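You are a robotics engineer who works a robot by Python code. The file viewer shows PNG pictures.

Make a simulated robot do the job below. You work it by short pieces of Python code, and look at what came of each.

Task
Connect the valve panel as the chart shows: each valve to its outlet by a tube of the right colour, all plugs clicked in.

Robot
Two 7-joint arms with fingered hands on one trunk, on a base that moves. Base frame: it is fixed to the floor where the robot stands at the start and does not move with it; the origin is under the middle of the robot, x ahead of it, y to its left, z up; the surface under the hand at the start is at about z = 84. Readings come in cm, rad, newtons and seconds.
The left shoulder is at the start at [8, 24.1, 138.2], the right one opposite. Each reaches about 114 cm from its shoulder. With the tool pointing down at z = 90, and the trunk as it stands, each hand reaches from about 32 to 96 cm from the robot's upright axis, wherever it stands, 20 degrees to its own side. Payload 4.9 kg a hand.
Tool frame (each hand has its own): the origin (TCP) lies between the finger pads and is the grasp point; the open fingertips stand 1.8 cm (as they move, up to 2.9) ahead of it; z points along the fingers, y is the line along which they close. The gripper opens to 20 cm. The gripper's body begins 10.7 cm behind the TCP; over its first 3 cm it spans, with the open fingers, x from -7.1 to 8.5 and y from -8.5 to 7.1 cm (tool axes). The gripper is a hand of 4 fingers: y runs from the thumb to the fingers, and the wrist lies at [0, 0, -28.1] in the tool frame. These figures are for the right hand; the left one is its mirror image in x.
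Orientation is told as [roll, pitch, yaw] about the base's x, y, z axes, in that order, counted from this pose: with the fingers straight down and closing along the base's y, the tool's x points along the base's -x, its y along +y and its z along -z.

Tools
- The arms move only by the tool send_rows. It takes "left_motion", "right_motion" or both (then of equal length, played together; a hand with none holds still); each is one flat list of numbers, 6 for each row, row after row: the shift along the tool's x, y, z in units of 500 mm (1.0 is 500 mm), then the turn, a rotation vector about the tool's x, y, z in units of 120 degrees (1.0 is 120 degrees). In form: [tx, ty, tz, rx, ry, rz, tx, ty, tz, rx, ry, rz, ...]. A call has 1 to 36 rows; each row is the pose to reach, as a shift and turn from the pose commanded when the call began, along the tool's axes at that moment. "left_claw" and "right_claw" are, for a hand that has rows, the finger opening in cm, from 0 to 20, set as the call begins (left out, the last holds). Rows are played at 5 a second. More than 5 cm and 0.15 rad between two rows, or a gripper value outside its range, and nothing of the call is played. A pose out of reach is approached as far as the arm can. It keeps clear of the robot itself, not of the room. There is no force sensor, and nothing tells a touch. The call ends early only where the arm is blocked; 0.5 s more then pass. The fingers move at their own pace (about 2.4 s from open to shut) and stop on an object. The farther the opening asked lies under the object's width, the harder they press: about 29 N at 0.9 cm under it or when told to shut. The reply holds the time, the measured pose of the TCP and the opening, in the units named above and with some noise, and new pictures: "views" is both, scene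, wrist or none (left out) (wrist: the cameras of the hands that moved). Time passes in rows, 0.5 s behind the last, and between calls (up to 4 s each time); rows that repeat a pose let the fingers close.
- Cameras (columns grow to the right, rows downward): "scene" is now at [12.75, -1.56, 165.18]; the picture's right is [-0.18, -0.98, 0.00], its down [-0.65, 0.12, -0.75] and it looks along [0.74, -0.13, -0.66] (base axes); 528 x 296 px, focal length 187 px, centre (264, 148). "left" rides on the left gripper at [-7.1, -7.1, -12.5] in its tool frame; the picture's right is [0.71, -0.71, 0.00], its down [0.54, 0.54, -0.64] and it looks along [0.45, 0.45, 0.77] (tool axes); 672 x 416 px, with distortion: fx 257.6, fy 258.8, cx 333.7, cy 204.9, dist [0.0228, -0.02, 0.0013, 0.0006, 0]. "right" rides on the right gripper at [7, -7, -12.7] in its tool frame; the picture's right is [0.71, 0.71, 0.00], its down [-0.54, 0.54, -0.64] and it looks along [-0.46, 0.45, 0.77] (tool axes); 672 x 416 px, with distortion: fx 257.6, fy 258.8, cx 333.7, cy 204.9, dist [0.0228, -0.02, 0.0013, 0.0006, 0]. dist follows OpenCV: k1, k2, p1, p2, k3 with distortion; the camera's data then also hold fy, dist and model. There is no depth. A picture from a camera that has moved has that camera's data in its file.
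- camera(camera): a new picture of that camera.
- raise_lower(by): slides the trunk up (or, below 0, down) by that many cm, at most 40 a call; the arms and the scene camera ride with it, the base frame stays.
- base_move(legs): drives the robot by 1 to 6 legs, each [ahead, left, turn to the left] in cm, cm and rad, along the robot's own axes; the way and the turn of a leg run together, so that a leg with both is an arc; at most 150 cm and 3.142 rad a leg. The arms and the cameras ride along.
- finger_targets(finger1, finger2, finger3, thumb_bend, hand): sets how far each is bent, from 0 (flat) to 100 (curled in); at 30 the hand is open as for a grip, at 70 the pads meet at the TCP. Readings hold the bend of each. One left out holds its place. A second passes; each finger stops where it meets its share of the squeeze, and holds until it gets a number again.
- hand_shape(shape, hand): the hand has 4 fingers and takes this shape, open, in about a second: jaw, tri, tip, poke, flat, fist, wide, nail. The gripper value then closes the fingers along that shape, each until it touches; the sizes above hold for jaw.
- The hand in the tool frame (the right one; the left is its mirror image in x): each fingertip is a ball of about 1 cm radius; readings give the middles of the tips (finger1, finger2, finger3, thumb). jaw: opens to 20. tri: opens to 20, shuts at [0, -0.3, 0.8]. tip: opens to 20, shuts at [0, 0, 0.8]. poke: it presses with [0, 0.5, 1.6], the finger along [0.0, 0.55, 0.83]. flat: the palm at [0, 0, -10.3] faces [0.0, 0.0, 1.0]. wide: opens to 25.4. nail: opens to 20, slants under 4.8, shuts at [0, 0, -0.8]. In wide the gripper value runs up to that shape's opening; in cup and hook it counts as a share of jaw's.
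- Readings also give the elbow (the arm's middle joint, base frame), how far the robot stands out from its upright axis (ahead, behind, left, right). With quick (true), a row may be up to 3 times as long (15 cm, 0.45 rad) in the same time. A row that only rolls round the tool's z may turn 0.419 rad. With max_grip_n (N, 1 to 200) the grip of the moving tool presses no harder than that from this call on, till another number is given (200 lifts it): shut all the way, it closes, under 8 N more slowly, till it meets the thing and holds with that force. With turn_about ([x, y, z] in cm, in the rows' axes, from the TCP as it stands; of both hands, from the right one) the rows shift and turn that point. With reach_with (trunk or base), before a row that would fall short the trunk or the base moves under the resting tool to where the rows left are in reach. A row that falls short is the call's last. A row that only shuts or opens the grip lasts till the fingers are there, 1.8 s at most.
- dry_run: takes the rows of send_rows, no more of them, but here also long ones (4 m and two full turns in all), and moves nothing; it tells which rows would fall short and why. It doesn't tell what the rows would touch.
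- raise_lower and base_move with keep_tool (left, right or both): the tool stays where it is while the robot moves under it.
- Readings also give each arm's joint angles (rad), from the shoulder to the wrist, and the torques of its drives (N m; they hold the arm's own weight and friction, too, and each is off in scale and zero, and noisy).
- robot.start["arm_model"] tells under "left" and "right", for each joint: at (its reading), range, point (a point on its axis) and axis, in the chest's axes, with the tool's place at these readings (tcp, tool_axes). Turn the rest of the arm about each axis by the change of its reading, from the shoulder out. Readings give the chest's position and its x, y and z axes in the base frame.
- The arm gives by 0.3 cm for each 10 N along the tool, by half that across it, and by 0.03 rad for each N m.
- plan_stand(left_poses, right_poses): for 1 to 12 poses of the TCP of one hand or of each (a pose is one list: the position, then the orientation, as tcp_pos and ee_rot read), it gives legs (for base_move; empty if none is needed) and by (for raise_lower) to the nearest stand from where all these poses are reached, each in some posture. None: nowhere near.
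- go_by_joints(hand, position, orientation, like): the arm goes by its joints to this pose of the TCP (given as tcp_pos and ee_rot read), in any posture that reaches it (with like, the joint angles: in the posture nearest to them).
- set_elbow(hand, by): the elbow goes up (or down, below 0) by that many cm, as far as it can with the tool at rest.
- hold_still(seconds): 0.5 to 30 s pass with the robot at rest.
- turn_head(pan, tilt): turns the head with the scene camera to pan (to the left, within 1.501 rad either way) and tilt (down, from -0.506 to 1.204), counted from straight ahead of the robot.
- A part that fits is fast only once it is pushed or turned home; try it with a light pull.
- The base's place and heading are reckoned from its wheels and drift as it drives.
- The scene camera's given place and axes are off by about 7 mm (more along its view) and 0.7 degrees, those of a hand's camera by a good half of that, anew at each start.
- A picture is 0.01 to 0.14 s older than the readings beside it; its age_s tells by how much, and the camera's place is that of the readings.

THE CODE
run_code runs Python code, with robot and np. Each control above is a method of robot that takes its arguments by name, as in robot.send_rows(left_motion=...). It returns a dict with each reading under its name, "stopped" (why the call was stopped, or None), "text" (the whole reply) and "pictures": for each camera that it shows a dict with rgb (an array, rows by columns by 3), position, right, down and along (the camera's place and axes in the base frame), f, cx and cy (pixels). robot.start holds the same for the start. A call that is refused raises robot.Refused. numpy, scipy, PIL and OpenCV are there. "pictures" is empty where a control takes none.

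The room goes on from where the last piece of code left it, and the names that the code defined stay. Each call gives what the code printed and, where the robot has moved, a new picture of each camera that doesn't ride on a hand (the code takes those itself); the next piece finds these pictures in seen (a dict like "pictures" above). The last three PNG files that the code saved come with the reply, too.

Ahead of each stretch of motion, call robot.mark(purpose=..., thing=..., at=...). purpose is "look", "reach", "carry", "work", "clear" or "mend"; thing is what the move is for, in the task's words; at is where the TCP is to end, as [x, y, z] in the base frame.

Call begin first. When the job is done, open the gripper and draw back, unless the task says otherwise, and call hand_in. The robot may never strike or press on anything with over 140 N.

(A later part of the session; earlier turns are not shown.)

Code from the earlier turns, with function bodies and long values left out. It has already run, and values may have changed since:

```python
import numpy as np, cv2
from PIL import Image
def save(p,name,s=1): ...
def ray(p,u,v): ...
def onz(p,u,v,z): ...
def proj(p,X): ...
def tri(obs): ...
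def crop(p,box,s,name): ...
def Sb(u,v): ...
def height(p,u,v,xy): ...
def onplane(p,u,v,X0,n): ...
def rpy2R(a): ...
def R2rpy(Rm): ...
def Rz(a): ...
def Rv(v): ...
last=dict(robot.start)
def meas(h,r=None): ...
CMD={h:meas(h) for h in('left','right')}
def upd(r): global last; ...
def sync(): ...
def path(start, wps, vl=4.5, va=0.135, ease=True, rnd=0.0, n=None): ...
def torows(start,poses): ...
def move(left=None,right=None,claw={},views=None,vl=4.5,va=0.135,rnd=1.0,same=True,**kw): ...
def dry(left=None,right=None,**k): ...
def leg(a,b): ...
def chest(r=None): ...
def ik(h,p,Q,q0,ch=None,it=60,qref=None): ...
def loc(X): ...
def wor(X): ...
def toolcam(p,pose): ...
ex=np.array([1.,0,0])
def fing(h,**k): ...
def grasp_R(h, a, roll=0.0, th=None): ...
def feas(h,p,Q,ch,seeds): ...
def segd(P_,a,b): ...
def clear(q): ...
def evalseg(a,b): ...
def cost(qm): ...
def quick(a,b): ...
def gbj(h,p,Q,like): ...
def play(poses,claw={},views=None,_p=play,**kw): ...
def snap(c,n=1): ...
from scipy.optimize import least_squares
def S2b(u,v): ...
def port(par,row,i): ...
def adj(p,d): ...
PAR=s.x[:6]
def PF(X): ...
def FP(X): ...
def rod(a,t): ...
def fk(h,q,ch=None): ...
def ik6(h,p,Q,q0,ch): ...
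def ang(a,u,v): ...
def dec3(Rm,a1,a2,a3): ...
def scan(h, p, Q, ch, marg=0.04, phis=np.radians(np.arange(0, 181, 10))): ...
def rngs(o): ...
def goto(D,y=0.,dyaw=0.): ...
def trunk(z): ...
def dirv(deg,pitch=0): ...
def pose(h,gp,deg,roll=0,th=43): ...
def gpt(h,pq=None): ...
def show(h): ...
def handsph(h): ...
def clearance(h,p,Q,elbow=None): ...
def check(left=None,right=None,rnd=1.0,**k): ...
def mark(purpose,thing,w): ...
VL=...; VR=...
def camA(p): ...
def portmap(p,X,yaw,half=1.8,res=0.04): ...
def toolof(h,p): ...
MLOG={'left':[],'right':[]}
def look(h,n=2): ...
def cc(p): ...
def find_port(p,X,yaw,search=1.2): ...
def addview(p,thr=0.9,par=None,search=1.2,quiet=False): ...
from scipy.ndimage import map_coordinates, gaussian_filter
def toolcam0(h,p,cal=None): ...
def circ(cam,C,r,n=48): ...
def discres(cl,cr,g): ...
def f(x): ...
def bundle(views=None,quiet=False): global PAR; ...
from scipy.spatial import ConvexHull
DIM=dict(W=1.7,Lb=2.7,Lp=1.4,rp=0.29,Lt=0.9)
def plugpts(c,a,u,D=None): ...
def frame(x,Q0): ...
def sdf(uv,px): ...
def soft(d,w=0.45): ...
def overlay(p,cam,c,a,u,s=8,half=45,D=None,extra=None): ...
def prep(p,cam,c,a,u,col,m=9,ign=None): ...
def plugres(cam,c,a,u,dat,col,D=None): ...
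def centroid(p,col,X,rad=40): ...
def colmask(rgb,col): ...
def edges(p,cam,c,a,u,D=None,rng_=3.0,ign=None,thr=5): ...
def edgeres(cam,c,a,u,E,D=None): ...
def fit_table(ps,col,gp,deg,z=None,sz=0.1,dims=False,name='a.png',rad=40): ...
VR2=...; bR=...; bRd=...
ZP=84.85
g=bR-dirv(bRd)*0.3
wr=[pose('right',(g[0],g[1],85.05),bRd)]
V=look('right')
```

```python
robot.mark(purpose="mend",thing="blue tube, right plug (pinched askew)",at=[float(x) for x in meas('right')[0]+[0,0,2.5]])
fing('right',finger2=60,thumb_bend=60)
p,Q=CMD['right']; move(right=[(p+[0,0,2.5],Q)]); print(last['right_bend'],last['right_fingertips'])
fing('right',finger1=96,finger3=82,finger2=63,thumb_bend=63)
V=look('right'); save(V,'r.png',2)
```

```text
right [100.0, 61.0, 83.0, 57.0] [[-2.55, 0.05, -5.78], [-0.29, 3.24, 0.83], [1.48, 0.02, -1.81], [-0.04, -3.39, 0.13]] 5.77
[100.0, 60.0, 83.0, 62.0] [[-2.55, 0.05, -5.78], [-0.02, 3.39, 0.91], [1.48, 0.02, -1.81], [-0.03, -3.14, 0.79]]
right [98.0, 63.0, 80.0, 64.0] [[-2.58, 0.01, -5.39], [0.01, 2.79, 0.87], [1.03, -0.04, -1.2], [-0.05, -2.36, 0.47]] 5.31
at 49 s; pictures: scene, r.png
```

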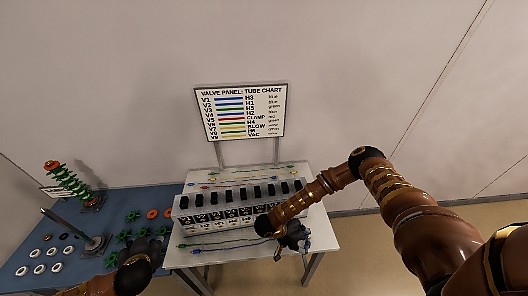

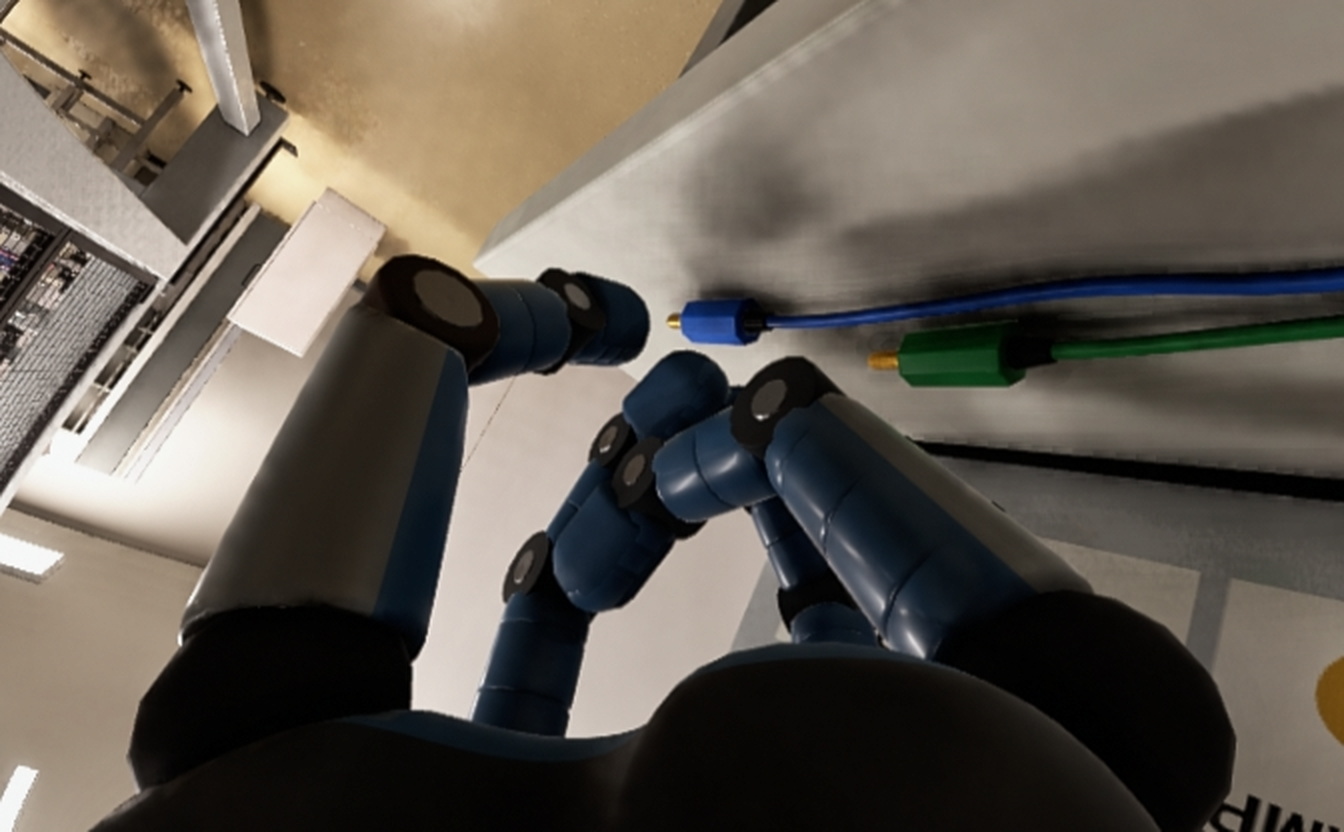

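```python
bR,bRd=fit_table([V],'blue',(-10.2,-26.5,ZP),-94,sz=0.03,name=None)
fing('right',finger1=100,finger3=85)
GO={'left':np.array([0,0.1,0.63]),'right':np.array([0,0.1,0.63])}
g=bR-dirv(bRd)*0.3; wr=[pose('right',(g[0],g[1],85.17),bRd)]
CMD['right']=V['tool']
mark('mend','blue tube, right plug (grip anew)',wr); move(right=wr,vl=1.5); V=look('right'); print(gpt('right',V['tool']),g); show('right')
crop(V,(270,110,420,230),6,'a.png')
fing('right',finger2=76,thumb_bend=66); V=look('right'); print(gpt('right',V['tool'])); crop(V,(270,110,420,230),6,'b.png')
```

```text
blue [-10.06 -26.66  84.85] yaw -102.2 pitch/spin [0.4 3.2]  rms px 0.19
right [100.0, 63.0, 84.0, 64.0] [[-2.5, -0.03, -5.67], [0.01, 2.79, 0.87], [1.47, -0.03, -1.92], [-0.05, -2.36, 0.47]] 5.59
[-10.18 -26.37  85.33] [-10.   -26.37  84.85]
right grip [-10.21 -26.41  85.24] q [ 0.46  1.22 -2.32  1.73  1.08 -1.71  1.76] elbow [-11.21 -39.42 131.87] tips [[0.01, 2.79, 0.87], [-0.05, -2.36, 0.47]]
right [100.0, 65.0, 84.0, 68.0] [[-2.5, -0.03, -5.67], [-0.23, 2.11, 0.87], [1.47, -0.03, -1.92], [-0.03, -1.05, -0.38]] 4.47
[-10.12 -26.29  85.09]
at 52 s; pictures: scene, a.png, b.png
```

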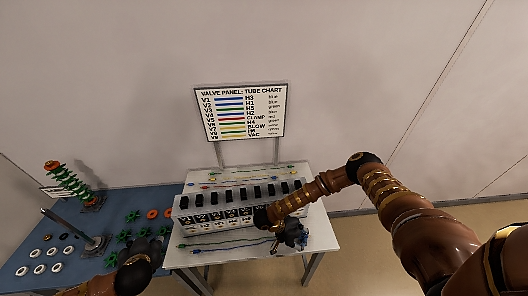

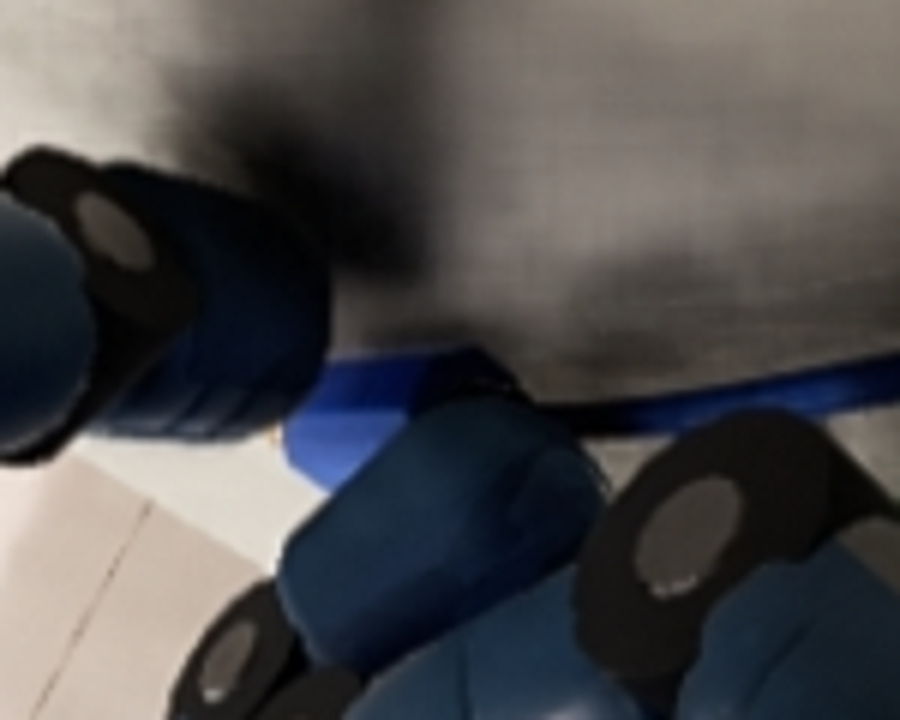

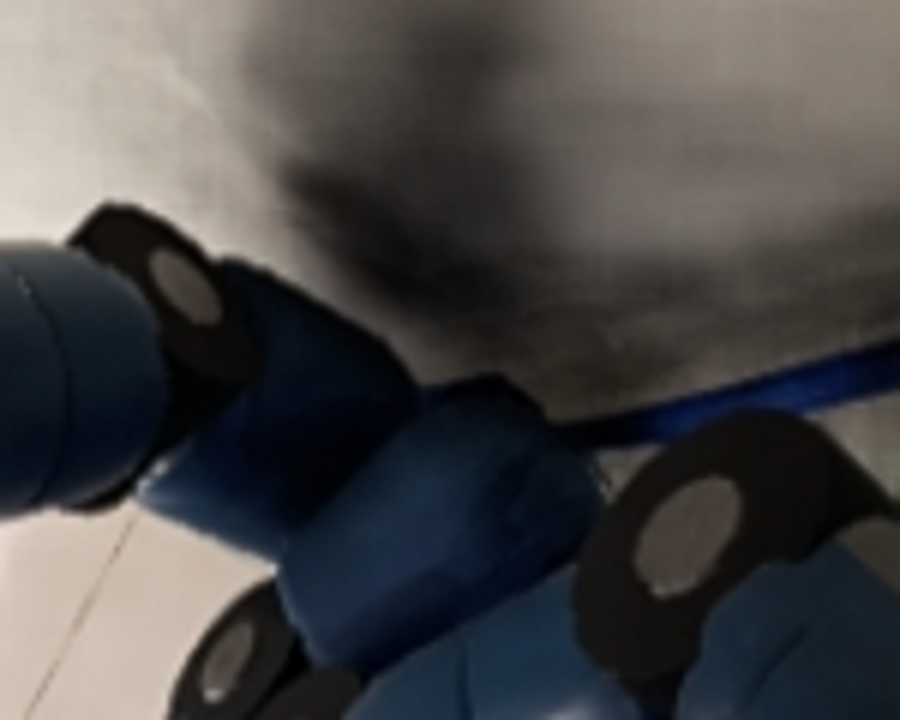

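```python
V=look('right'); save(V,'r.png',2)
cam=toolcam0('right',V)
def jt(pp,dp): return onplane(cam,pp[0]/2,pp[1]/2,1.12*ex,ex)[1:],onplane(cam,dp[0]/2,dp[1]/2,1.16*ex,ex)[1:]
for nme,pp,dp,tip in [('30',(248,215),(296,86),(-11,.8)),('54',(343,250),(511,257),(-5,.8)),('58 fresh',(378,263),(537,269),(-4.24,.84)),('62',(434,291),(569,289),(-2.62,.46)),('63',(446,296),(577,294),(-2.36,.47))]:
    a,b=jt(pp,dp); t=np.array(tip); print(nme,a,b,'mid',round(np.linalg.norm(b-a),2),round(np.degrees(np.arctan2(*(b-a)))),'dist',round(np.linalg.norm(t-b),2),round(np.degrees(np.arctan2(*(t-b)))))
print(last['text'])
```

```text
30 [-9.19 -5.81] [-10.49  -2.18] mid 3.86 -20 dist 3.02 -10
54 [-8.17 -5.27] [-6.04 -2.19] mid 3.74 35 dist 3.17 19
58 fresh [-7.73 -5.04] [-5.44 -1.87] mid 3.91 36 dist 2.96 24
62 [-6.86 -4.79] [-4.58 -1.64] mid 3.9 36 dist 2.87 43
63 [-6.67 -4.71] [-4.35 -1.58] mid 3.9 36 dist 2.85 44
time_s: 51.8
left_tcp_pos: [101.22, 54.72, 100.37]
left_ee_rot: [0.085, 0.748, 3.02]
left_opening: 5.63
left_shape: fingers
left_bend: [100.0, 62.0, 83.0, 63.0]
left_fingertips: [[2.47, 0.05, -5.71], [-0.06, 2.95, 0.74], [-1.38, 0.05, -1.8], [-0.02, -2.58, 0.42]]
left_joint angles: [1.461, 1.264, -2.407, 2.442, -0.016, -1.555, 0.408]
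left_joint torques: [-0.09, 22.3, 4.47, 10.46, -0.64, -0.39, -0.15]
left_elbow: [97.42, 96.16, 133.16]
right_tcp_pos: [53.06, 10.37, 85.47]
right_ee_rot: [0.086, -0.752, -2.604]
right_opening: 4.47
right_shape: fingers
right_bend: [100.0, 65.0, 84.0, 68.0]
right_fingertips: [[-2.5, -0.03, -5.67], [-0.23, 2.11, 0.87], [1.47, -0.03, -1.92], [-0.03, -1.05, -0.38]]
right_joint angles: [0.461, 1.218, -2.32, 1.735, 1.075, -1.71, 1.763]
right_joint torques: [0.06, 22.55, 9.89, 4.54, 0.61, -0.42, -0.04]
right_elbow: [42.38, 1.91, 131.87]
trunk travel left (down, up): [-51.5, 32.5]
robot x, y, heading: [39.65, 62.3, -0.819]
stands out: [56.9, 30.0, 73.2, 48.1]
chest position: [40.16, 62.38, 149.75]
chest axes: [[0.6839, -0.7295, -0.0033], [0.7295, 0.6839, -0.0012], [0.0032, -0.0016, 1.0]]
head pan, tilt: [-0.176, 0.717]
at 52 s; pictures: r.png
```

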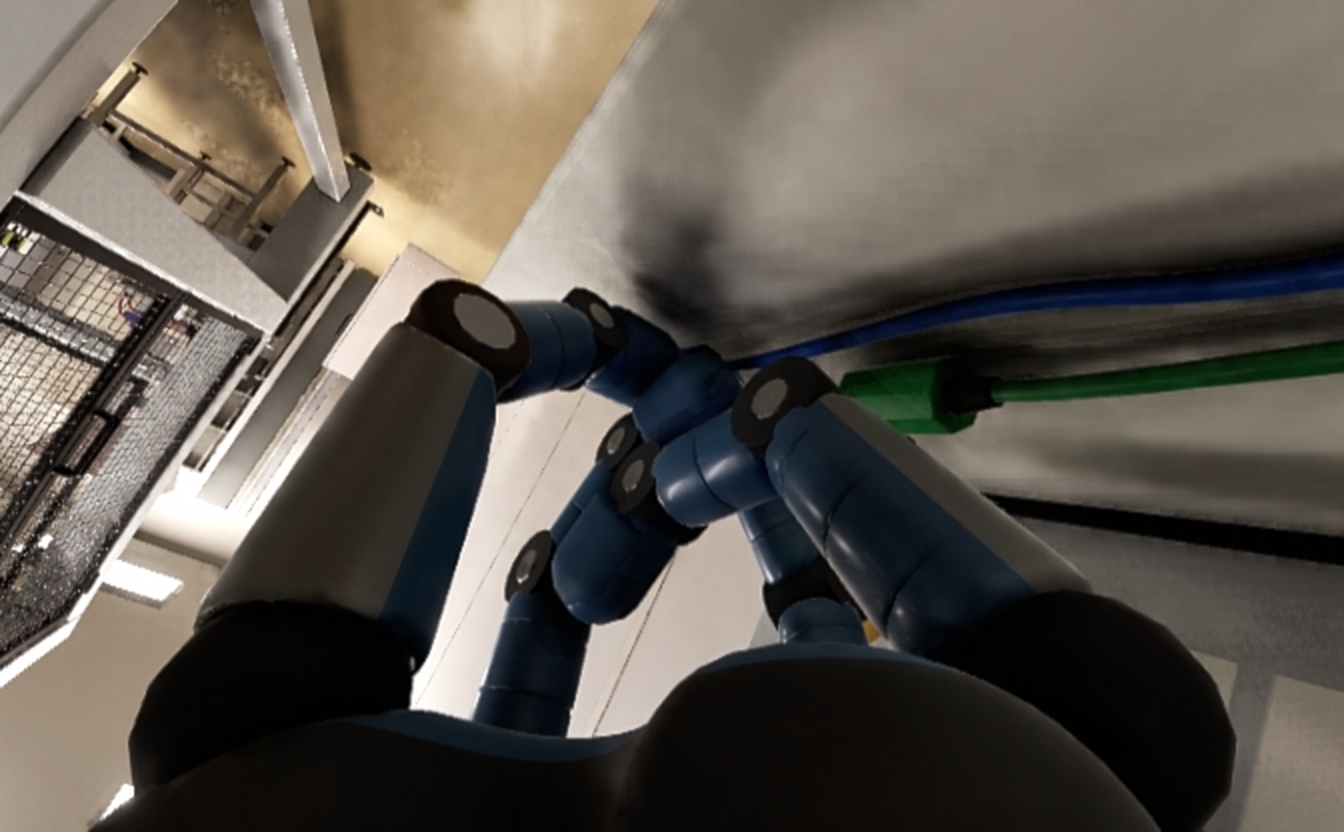

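```python
robot.mark(purpose="mend",thing="finger shape for the plug grip",at=[float(x) for x in meas('left')[0]])
fing('left',finger3=76)
print(last['right_bend'],last['right_fingertips'])
V=look('left'); save(V,'l.png',2)
```

```text
left [100.0, 62.0, 76.0, 62.0] [[2.63, -0.02, -5.71], [-0.06, 2.95, 0.74], [-0.24, 0.02, -0.24], [-0.02, -2.58, 0.42]] 5.64
[100.0, 65.0, 84.0, 70.0] [[-2.5, -0.03, -5.67], [-0.23, 2.11, 0.87], [1.47, -0.03, -1.92], [-0.01, -1.21, 0.08]]
at 53 s; pictures: scene, l.png
```

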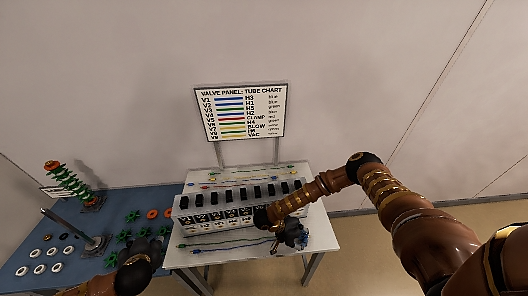

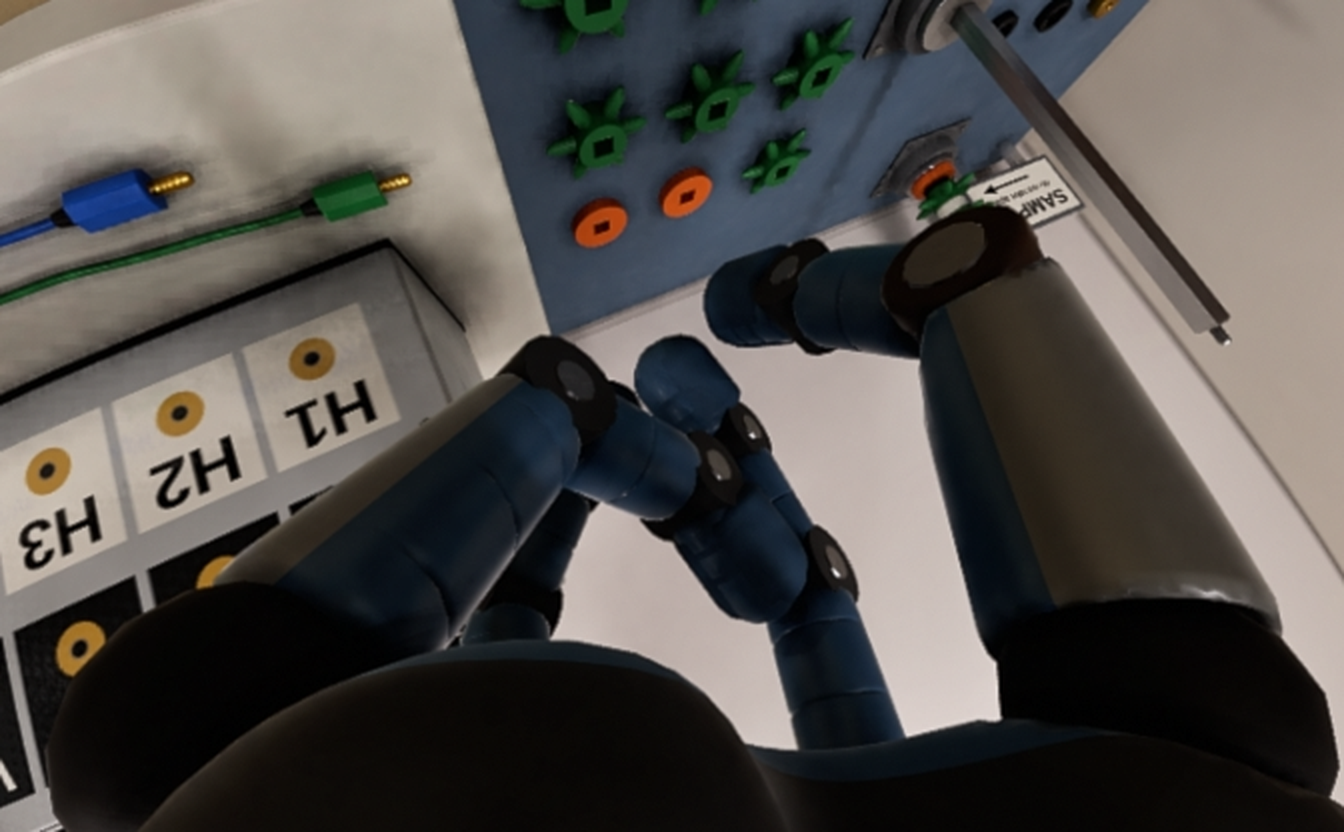

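```python
fing('left',thumb_bend=63,finger2=63)
print(last['right_bend'],last['right_fingertips'])
```

```text
left [100.0, 63.0, 76.0, 64.0] [[2.63, -0.02, -5.71], [-0.02, 2.69, 0.82], [-0.24, 0.02, -0.24], [-0.02, -2.37, 0.53]] 5.6
[100.0, 65.0, 84.0, 68.0] [[-2.5, -0.03, -5.67], [-0.23, 2.11, 0.87], [1.47, -0.03, -1.92], [0.01, -0.97, -0.3]]
at 54 s; pictures: scene
```

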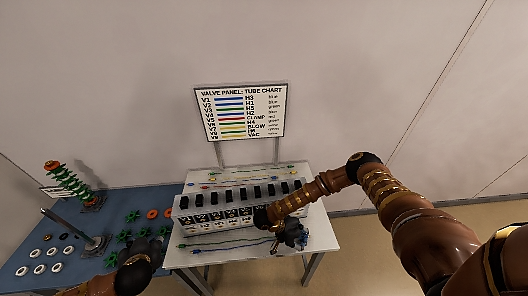

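```python
robot.mark(purpose="mend",thing="finger shape for the plug grip",at=[float(x) for x in meas('right')[0]+[0,0,7]])
fing('right',finger2=60,thumb_bend=58)
p,Q=CMD['right']; move(right=[(p+[0,0,7],Q)])
r=upd(robot.hand_shape(shape='jaw',hand='left')); print(r['left_bend'],r['left_fingertips'])
fing('left',thumb_bend=100,finger1=52,finger3=52,finger2=50)
fing('left',finger1=60,finger3=60,finger2=62)
V=look('left'); save(V,'l.png',2)
```

```text
right [100.0, 58.0, 84.0, 57.0] [[-2.5, -0.03, -5.67], [-0.19, 3.98, 0.99], [1.47, -0.03, -1.92], [0.05, -3.54, 0.18]] 5.85
[53.0, 52.0, 53.0, 52.0] [[-5.21, -0.06, 0.76], [0.04, 5.47, 0.79], [5.29, 0.06, 0.75], [0.0, -5.46, 0.87]]
left [52.0, 50.0, 52.0, 66.0] [[-5.44, -0.01, 0.91], [0.03, 6.05, 0.91], [5.47, 0.04, 0.93], [-0.01, -0.47, -0.68]] 4.25
left [60.0, 62.0, 60.0, 100.0] [[-3.51, -0.01, 0.82], [0.03, 3.17, 0.81], [3.47, -0.02, 0.86], [-0.03, 3.39, -4.98]] 6.08
at 60 s; pictures: scene, l.png
```

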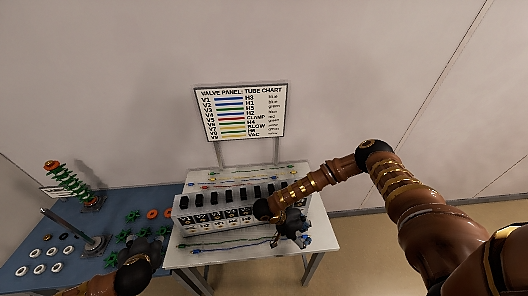

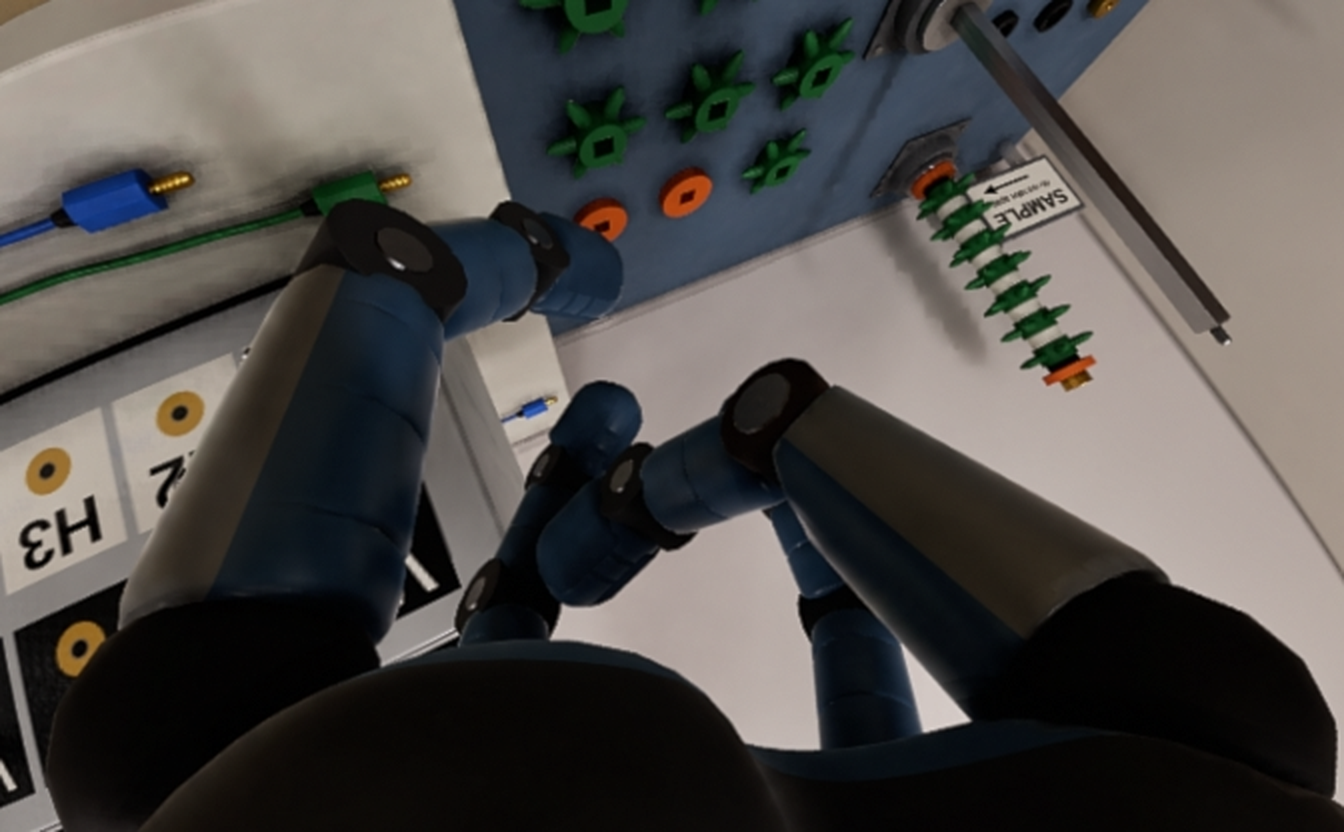

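```python
fing('left',finger2=88)
fing('left',finger1=63,finger3=63)
V=look('left'); save(V,'l.png',2)
```

```text
left [60.0, 79.0, 60.0, 100.0] [[-3.51, -0.01, 0.82], [0.03, -0.14, -1.2], [3.47, -0.02, 0.86], [-0.01, 3.32, -5.15]] 6.16
left [63.0, 80.0, 63.0, 100.0] [[-2.75, 0.08, 0.77], [-0.04, -0.4, -1.39], [2.66, 0.03, 0.72], [0.02, 3.29, -5.12]] 5.88
at 63 s; pictures: scene, l.png
```

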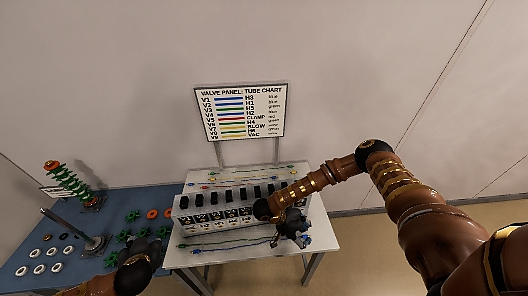

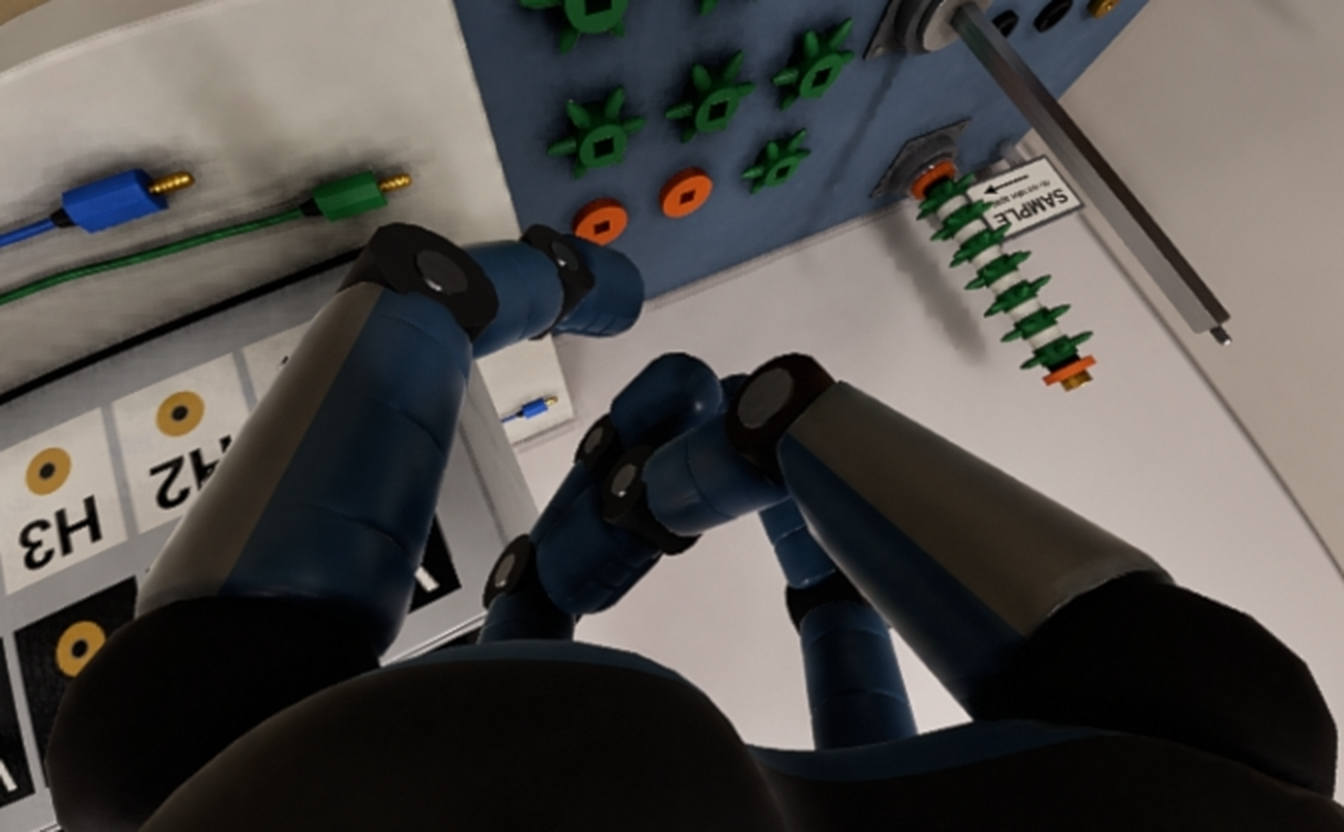

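```python
r=upd(robot.hand_shape(shape='jaw',hand='right')); print(r['right_bend'])
fing('right',thumb_bend=100,finger1=52,finger3=52,finger2=50)
fing('right',finger1=60,finger3=60,finger2=62)
fing('right',finger1=63,finger3=63,finger2=88)
TH=np.radians(35)
def grasp_R(h,a,roll=0.0,th=None):
    th=TH if th is None else th
    a=np.array(a,float);a/=np.linalg.norm(a)
    up=np.array([0,0,1.]);up=up-a*(up@a);up/=np.linalg.norm(up); up=Rv(a*roll)@up
    z=np.sin(th)*a-np.cos(th)*up; y=-(np.cos(th)*a+np.sin(th)*up)
    return np.stack([np.cross(y,z),y,z],1)
GR=np.eye(3); GO={'left':np.array([0,0,0.8]),'right':np.array([0,0,0.8])}
def pose(h,gp,deg,roll=0,th=35):
    Q=Rz(PAR[2])@grasp_R(h,dirv(deg),np.radians(roll),np.radians(th))
    return FP(gp)-Q@GO[h],Q
def handsph(h):
    sx=1 if h=='right' else -1; S_=[]
    def cap(a,b,r,n=4):
        for t in np.linspace(0,1,n): S_.append(np.r_[np.array(a)*(1-t)+np.array(b)*t,r])
    for sg in(1,-1):
        cap((5.8*sg,0,-11.5),(6.7*sg,0,-4.6),1.2); cap((6.7*sg,0,-4.6),(4.4*sg,0,-0.9),1.05,3); cap((4.4*sg,0,-0.9),(2.75*sg,0,0.8),1.0,2)
    cap((0,-5.8,-11.5),(0,-3.2,-5.0),1.35); cap((0,5.8,-11.5),(0,5.45,-4.5),1.15); cap((0,5.45,-4.5),(0,1.9,-1.8),1.05,3)
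    for a in np.arange(0,360,45): S_.append([4.6*np.cos(np.radians(a)),4.6*np.sin(np.radians(a)),-13.6,2.7])
    S_.append([7.3,-7.3,-13.2,1.8]); cap((0,0,-17),(0,0,-22),4.2,2); S_.append([0,0,-28.1,5.5])
    S_=np.array(S_,float); S_[:,0]*=sx; return S_
HS={h:handsph(h) for h in('left','right')}
def show(h):
    print(h,'grip',gpt(h),'q',np.array(last[h+'_joint angles']),'elbow',PF(last[h+'_elbow']),'tips',np.array(last[h+'_fingertips']).tolist())
wr=[pose('right',(-10.1,-26.4,88.0),-100)]
if check(right=wr):
    mark('mend','blue tube, right plug (grip anew)',wr); move(right=wr,va=0.14); show('right'); V=look('right'); save(V,'r.png',2); addview(V)
    bR,bRd=fit_table([V],'blue',(-10.1,-26.6,ZP),-100,sz=0.03)
```

```text
[49.0, 48.0, 49.0, 48.0]
right [52.0, 50.0, 52.0, 65.0] [[5.47, -0.05, 0.8], [0.02, 5.92, 0.86], [-5.55, -0.06, 0.81], [0.04, -0.66, -0.58]] 4.2
right [60.0, 62.0, 60.0, 100.0] [[3.49, 0.04, 0.88], [-0.06, 2.99, 0.76], [-3.46, -0.06, 0.84], [0.0, 3.4, -4.97]] 6.09
right [63.0, 79.0, 63.0, 100.0] [[2.76, 0.02, 0.87], [-0.03, -0.1, -1.15], [-2.67, -0.01, 0.83], [-0.01, 3.4, -5.13]] 5.94
right 13 rows {'panel': 1.4, 'valves': 3.6, 'table': 2.9} unreach [] end [ 90 120]
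hands gap 29.8 max grip dist 66.6
right grip [-10.17 -26.43  87.93] q [ 0.52  1.36 -2.33  1.86  1.18 -1.55  0.17] elbow [-10.38 -42.42 137.71] tips [[2.76, 0.02, 0.87], [-0.06, -0.38, -1.53], [-2.67, -0.01, 0.83], [0.03, 3.31, -5.2]]
right ports []
blue [ -9.82 -26.48  84.85] yaw -95.1 pitch/spin [-0.4  6.2]  rms px 0.28
at 71 s; pictures: scene, r.png, a.png
```

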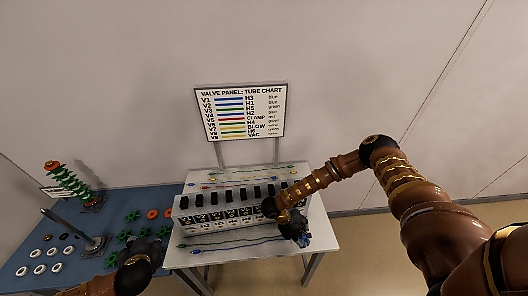

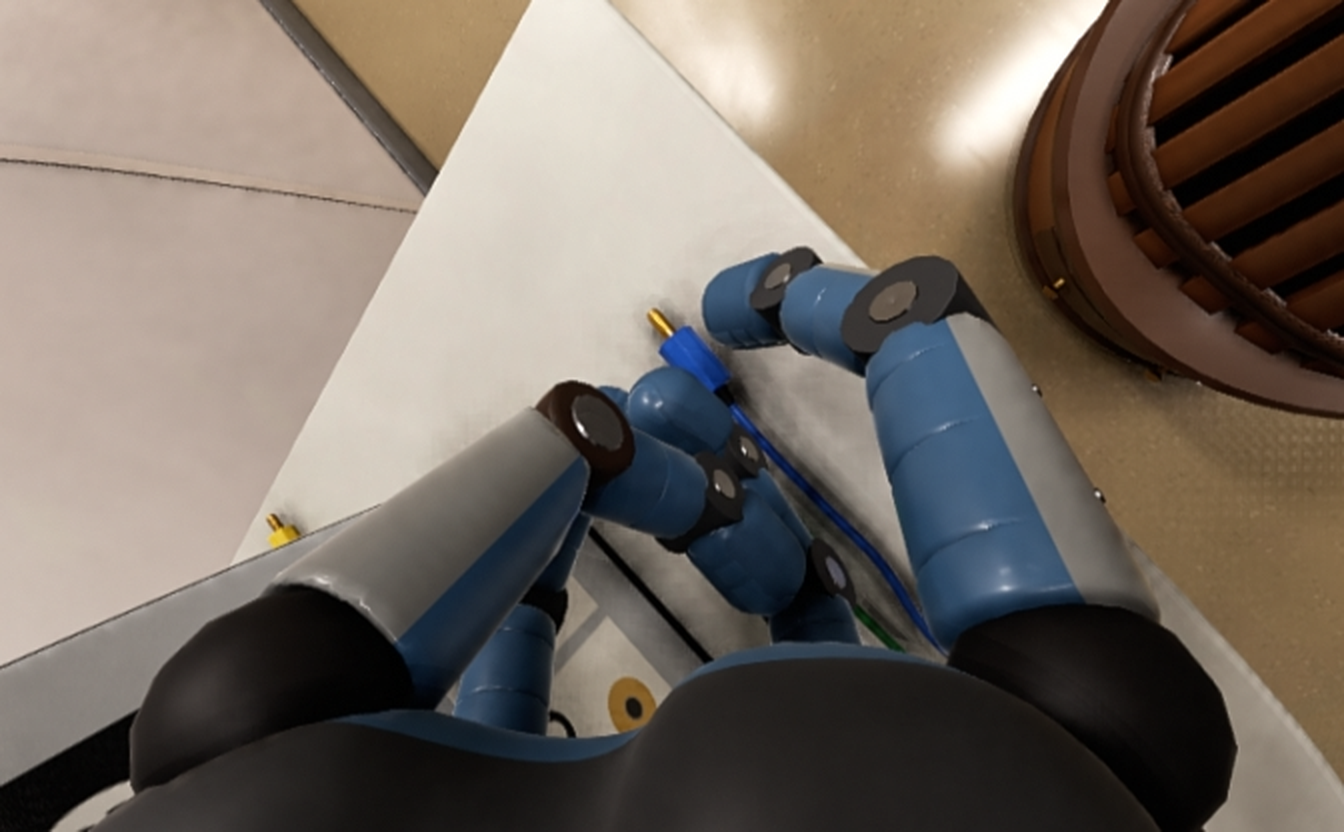

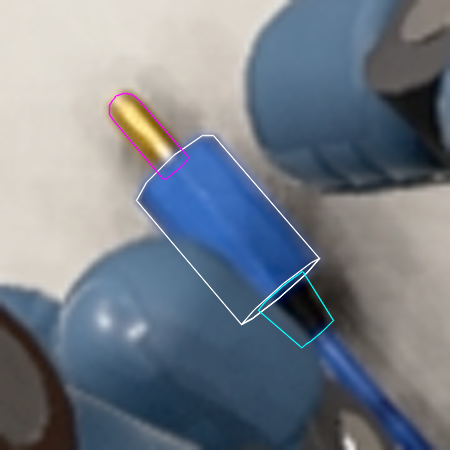

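```python
g=bR-dirv(bRd)*0.25; wr=[pose('right',(g[0],g[1],85.12),bRd)]
CMD['right']=V['tool']
if check(right=wr):
    mark('mend','blue tube, right plug (grip anew)',wr); move(right=wr,vl=1.5); V=look('right'); print(gpt('right',V['tool']),g); show('right')
    crop(V,(270,110,420,230),6,'a.png')
    fing('right',finger1=70,finger3=70); V=look('right'); print(gpt('right',V['tool'])); crop(V,(270,110,420,230),6,'b.png')
```

```text
right 1 rows {'panel': 1.6, 'valves': 4.7, 'table': -0.0} unreach [] end [ 70 120]
hands gap 33.0 max grip dist 67.0
[ -9.91 -25.94  85.14] [ -9.79 -26.23  84.85]
right grip [ -9.77 -26.05  85.18] q [ 0.52  1.28 -2.33  1.81  1.08 -1.56  0.09] elbow [-11.1  -42.22 134.77] tips [[2.75, -0.07, 0.86], [-0.06, -0.38, -1.53], [-2.68, -0.07, 0.82], [0.03, 3.31, -5.2]]
right [65.0, 80.0, 66.0, 100.0] [[2.27, -0.08, 0.9], [-0.06, -0.38, -1.53], [-1.97, 0.04, 0.89], [-0.01, 3.35, -5.29]] 5.92
[ -9.84 -26.03  85.33]
at 73 s; pictures: scene, a.png, b.png
```

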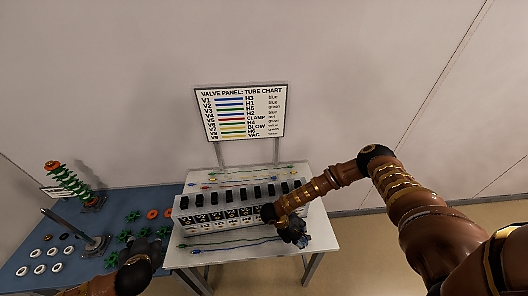

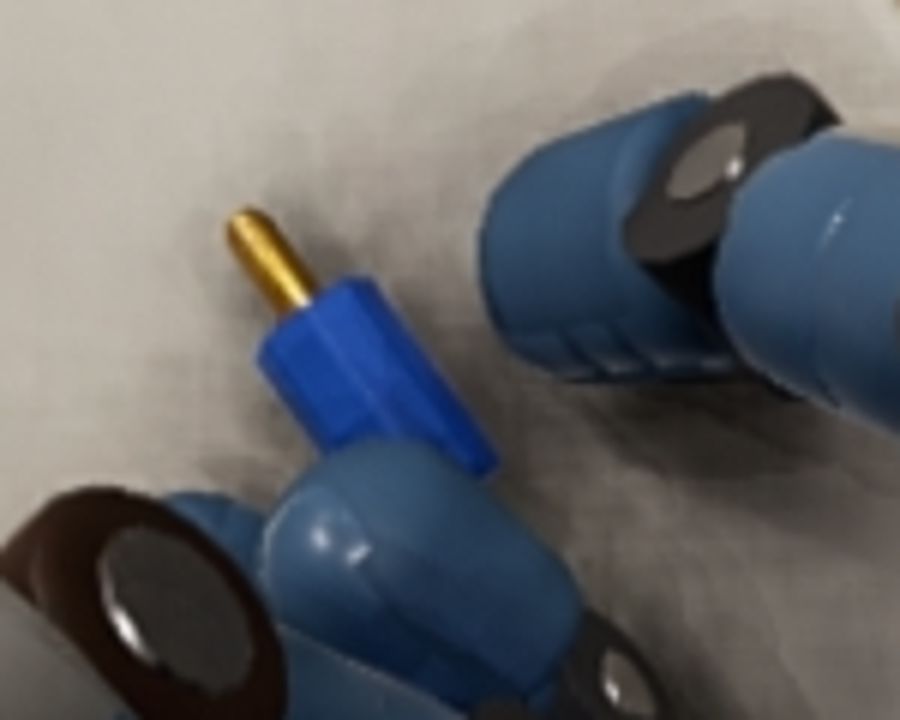

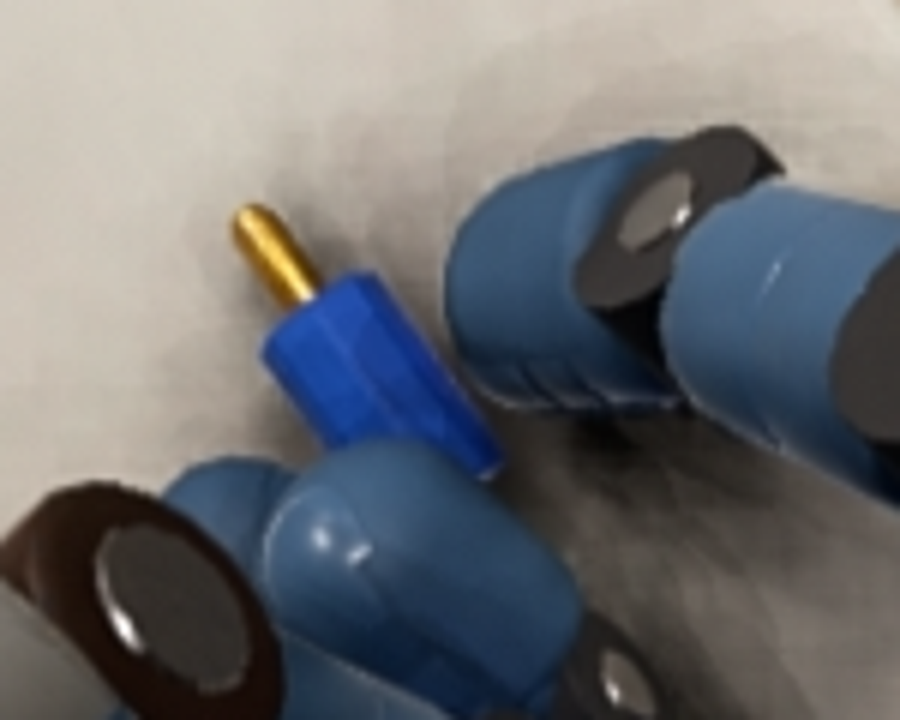

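```python
print(np.std(MLOG['right'],0),np.mean(MLOG['right'],0))
p,Q=CMD['right']; move(right=[(p+[0,0,0.22]+Rz(PAR[2])@dirv(bRd)*0.2,Q)]); print(last['right_bend'],last['right_fingertips'])
V=look('right'); print(gpt('right',V['tool']),gpt('right')); crop(V,(270,110,420,230),6,'a.png')
```

```text
[0.1  0.08 0.05] [  6.99  -7.   -12.65]
right off by [0.38 0.17 0.05] [ 0.01 -0.   -0.  ]
[64.0, 80.0, 65.0, 100.0] [[2.38, 0.08, 0.98], [-0.06, -0.38, -1.53], [-2.12, 0.13, 0.88], [0.06, 3.33, -5.13]]
[ -9.96 -26.12  85.39] [ -9.68 -26.04  85.39]
at 74 s; pictures: scene, a.png
```

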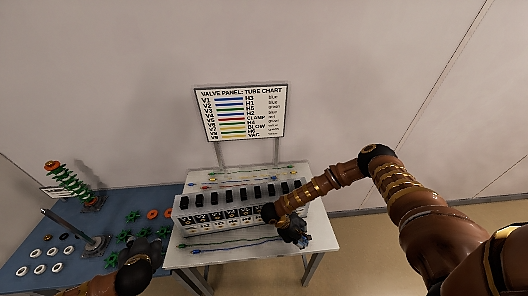

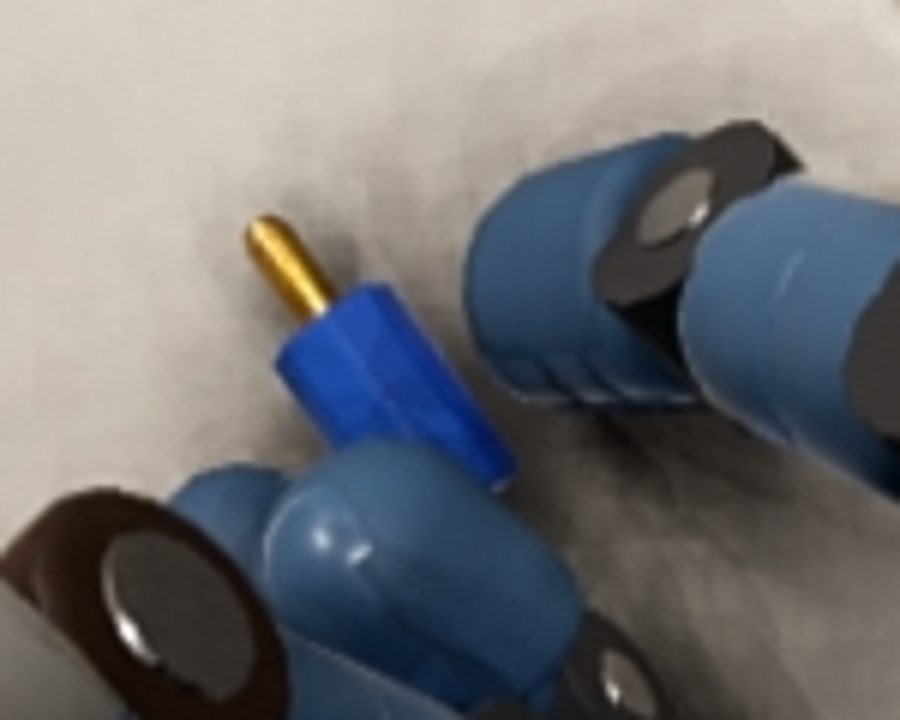

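```python
print(last['right_joint torques'])
fing('right',finger1=71,finger3=71); V=look('right'); print(gpt('right',V['tool']),gpt('right')); crop(V,(270,110,420,230),6,'a.png'); print(last['right_joint torques'])
```

```text
[1.07, 22.67, 9.21, 3.84, 0.34, 0.04, 0.05]
right [65.0, 80.0, 66.0, 100.0] [[1.91, -0.15, 1.13], [0.04, -0.57, -1.44], [-1.42, -0.01, 1.12], [0.05, 3.3, -5.25]] 5.99
[ -9.96 -26.17  85.41] [ -9.68 -26.1   85.41]
[0.44, 22.88, 9.37, 3.77, 0.37, 0.0, 0.01]
at 75 s; pictures: scene, a.png
```

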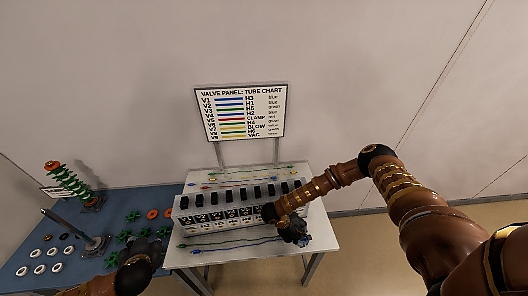

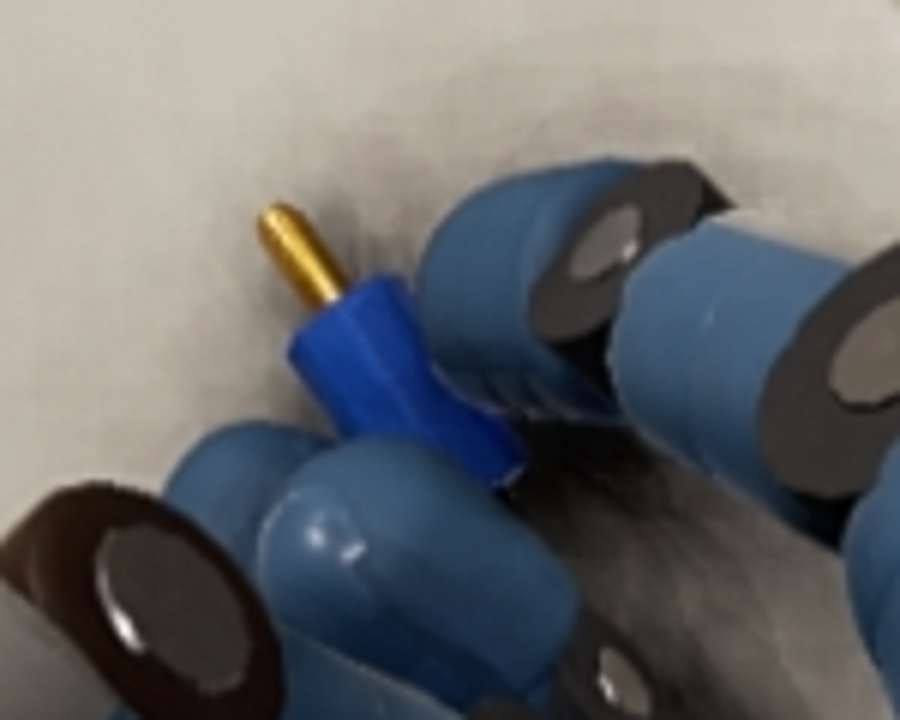

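```python
VG=V; CMD['right']=V['tool']; CMD['left']=look('left')['tool']
wr=[pose('right',(-10.3,-25.5,88),-92),pose('right',(-12,-23,90),-70)]
wl=[pose('left',(-10,30,96),70),pose('left',(-8.3,24.3,89),77,roll=-3)]
print(clearance('left',*pose('left',(-7.9,24.3,85.35),77,roll=-3)),clearance('left',*pose('left',(-7.9,24.3,85.35),77,roll=3)))
if check(left=wl,right=wr):
    mark('reach','blue tube, left plug',wl); move(left=wl,right=wr); show('left'); show('right')
    VL=look('left');VR=look('right'); addview(VL); addview(VR); save(VL,'l.png',2); save(VR,'r.png',2)
    bL,bLd=fit_table([VL],'blue',(-7.9,24.5,ZP),85,sz=0.03)
```

```text
{'panel': np.float64(1.102981654374999), 'valves': np.float64(5.800509384622761), 'table': np.float64(0.0760761203318907), 'wall': np.float64(43.811698406175154), 'chart': np.float64(46.792284786594024), 'posts': np.float64(41.263474989648714), 'pole': np.float64(44.04223967462819)} {'panel': np.float64(0.6518405779792809), 'valves': np.float64(4.851184602459269), 'table': np.float64(0.0760761203318907), 'wall': np.float64(43.35368315757895), 'chart': np.float64(44.34105503021804), 'posts': np.float64(40.80049444782205), 'pole': np.float64(44.04223967462818)}
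left 13 rows {'panel': 1.5, 'valves': 5.3, 'table': 3.7} unreach [] end [ 70 120]
right 13 rows {'panel': 1.9, 'valves': 4.6, 'table': 0.9} unreach [] end [ 90 120]
hands gap 5.5 max grip dist 66.0
left grip [-8.19 24.22 89.08] q [ 0.68  1.14 -2.21  1.99  0.7  -1.83 -0.2 ] elbow [-16.74  46.34 129.11] tips [[-2.75, 0.08, 0.77], [-0.08, -0.6, -1.63], [2.66, 0.03, 0.72], [0.07, 3.3, -5.32]]
right grip [-11.86 -23.27  90.  ] q [ 0.43  1.39 -2.42  2.09  0.91 -1.6   0.03] elbow [ -8.95 -39.46 138.6 ] tips [[2.33, 0.05, 1.33], [0.04, -0.57, -1.44], [-1.93, 0.0, 1.26], [0.05, 3.3, -5.25]]
left ports [('U1', 0.98, [-0.04, -0.09])]
right ports [('L9', 0.94, [0.16, -0.33]), ('U9', 0.96, [0.13, -0.16])]
blue [-7.81 24.19 84.85] yaw 83.7 pitch/spin [-0.6 24.1]  rms px 0.71
at 78 s; pictures: scene, l.png, r.png, a.png
```

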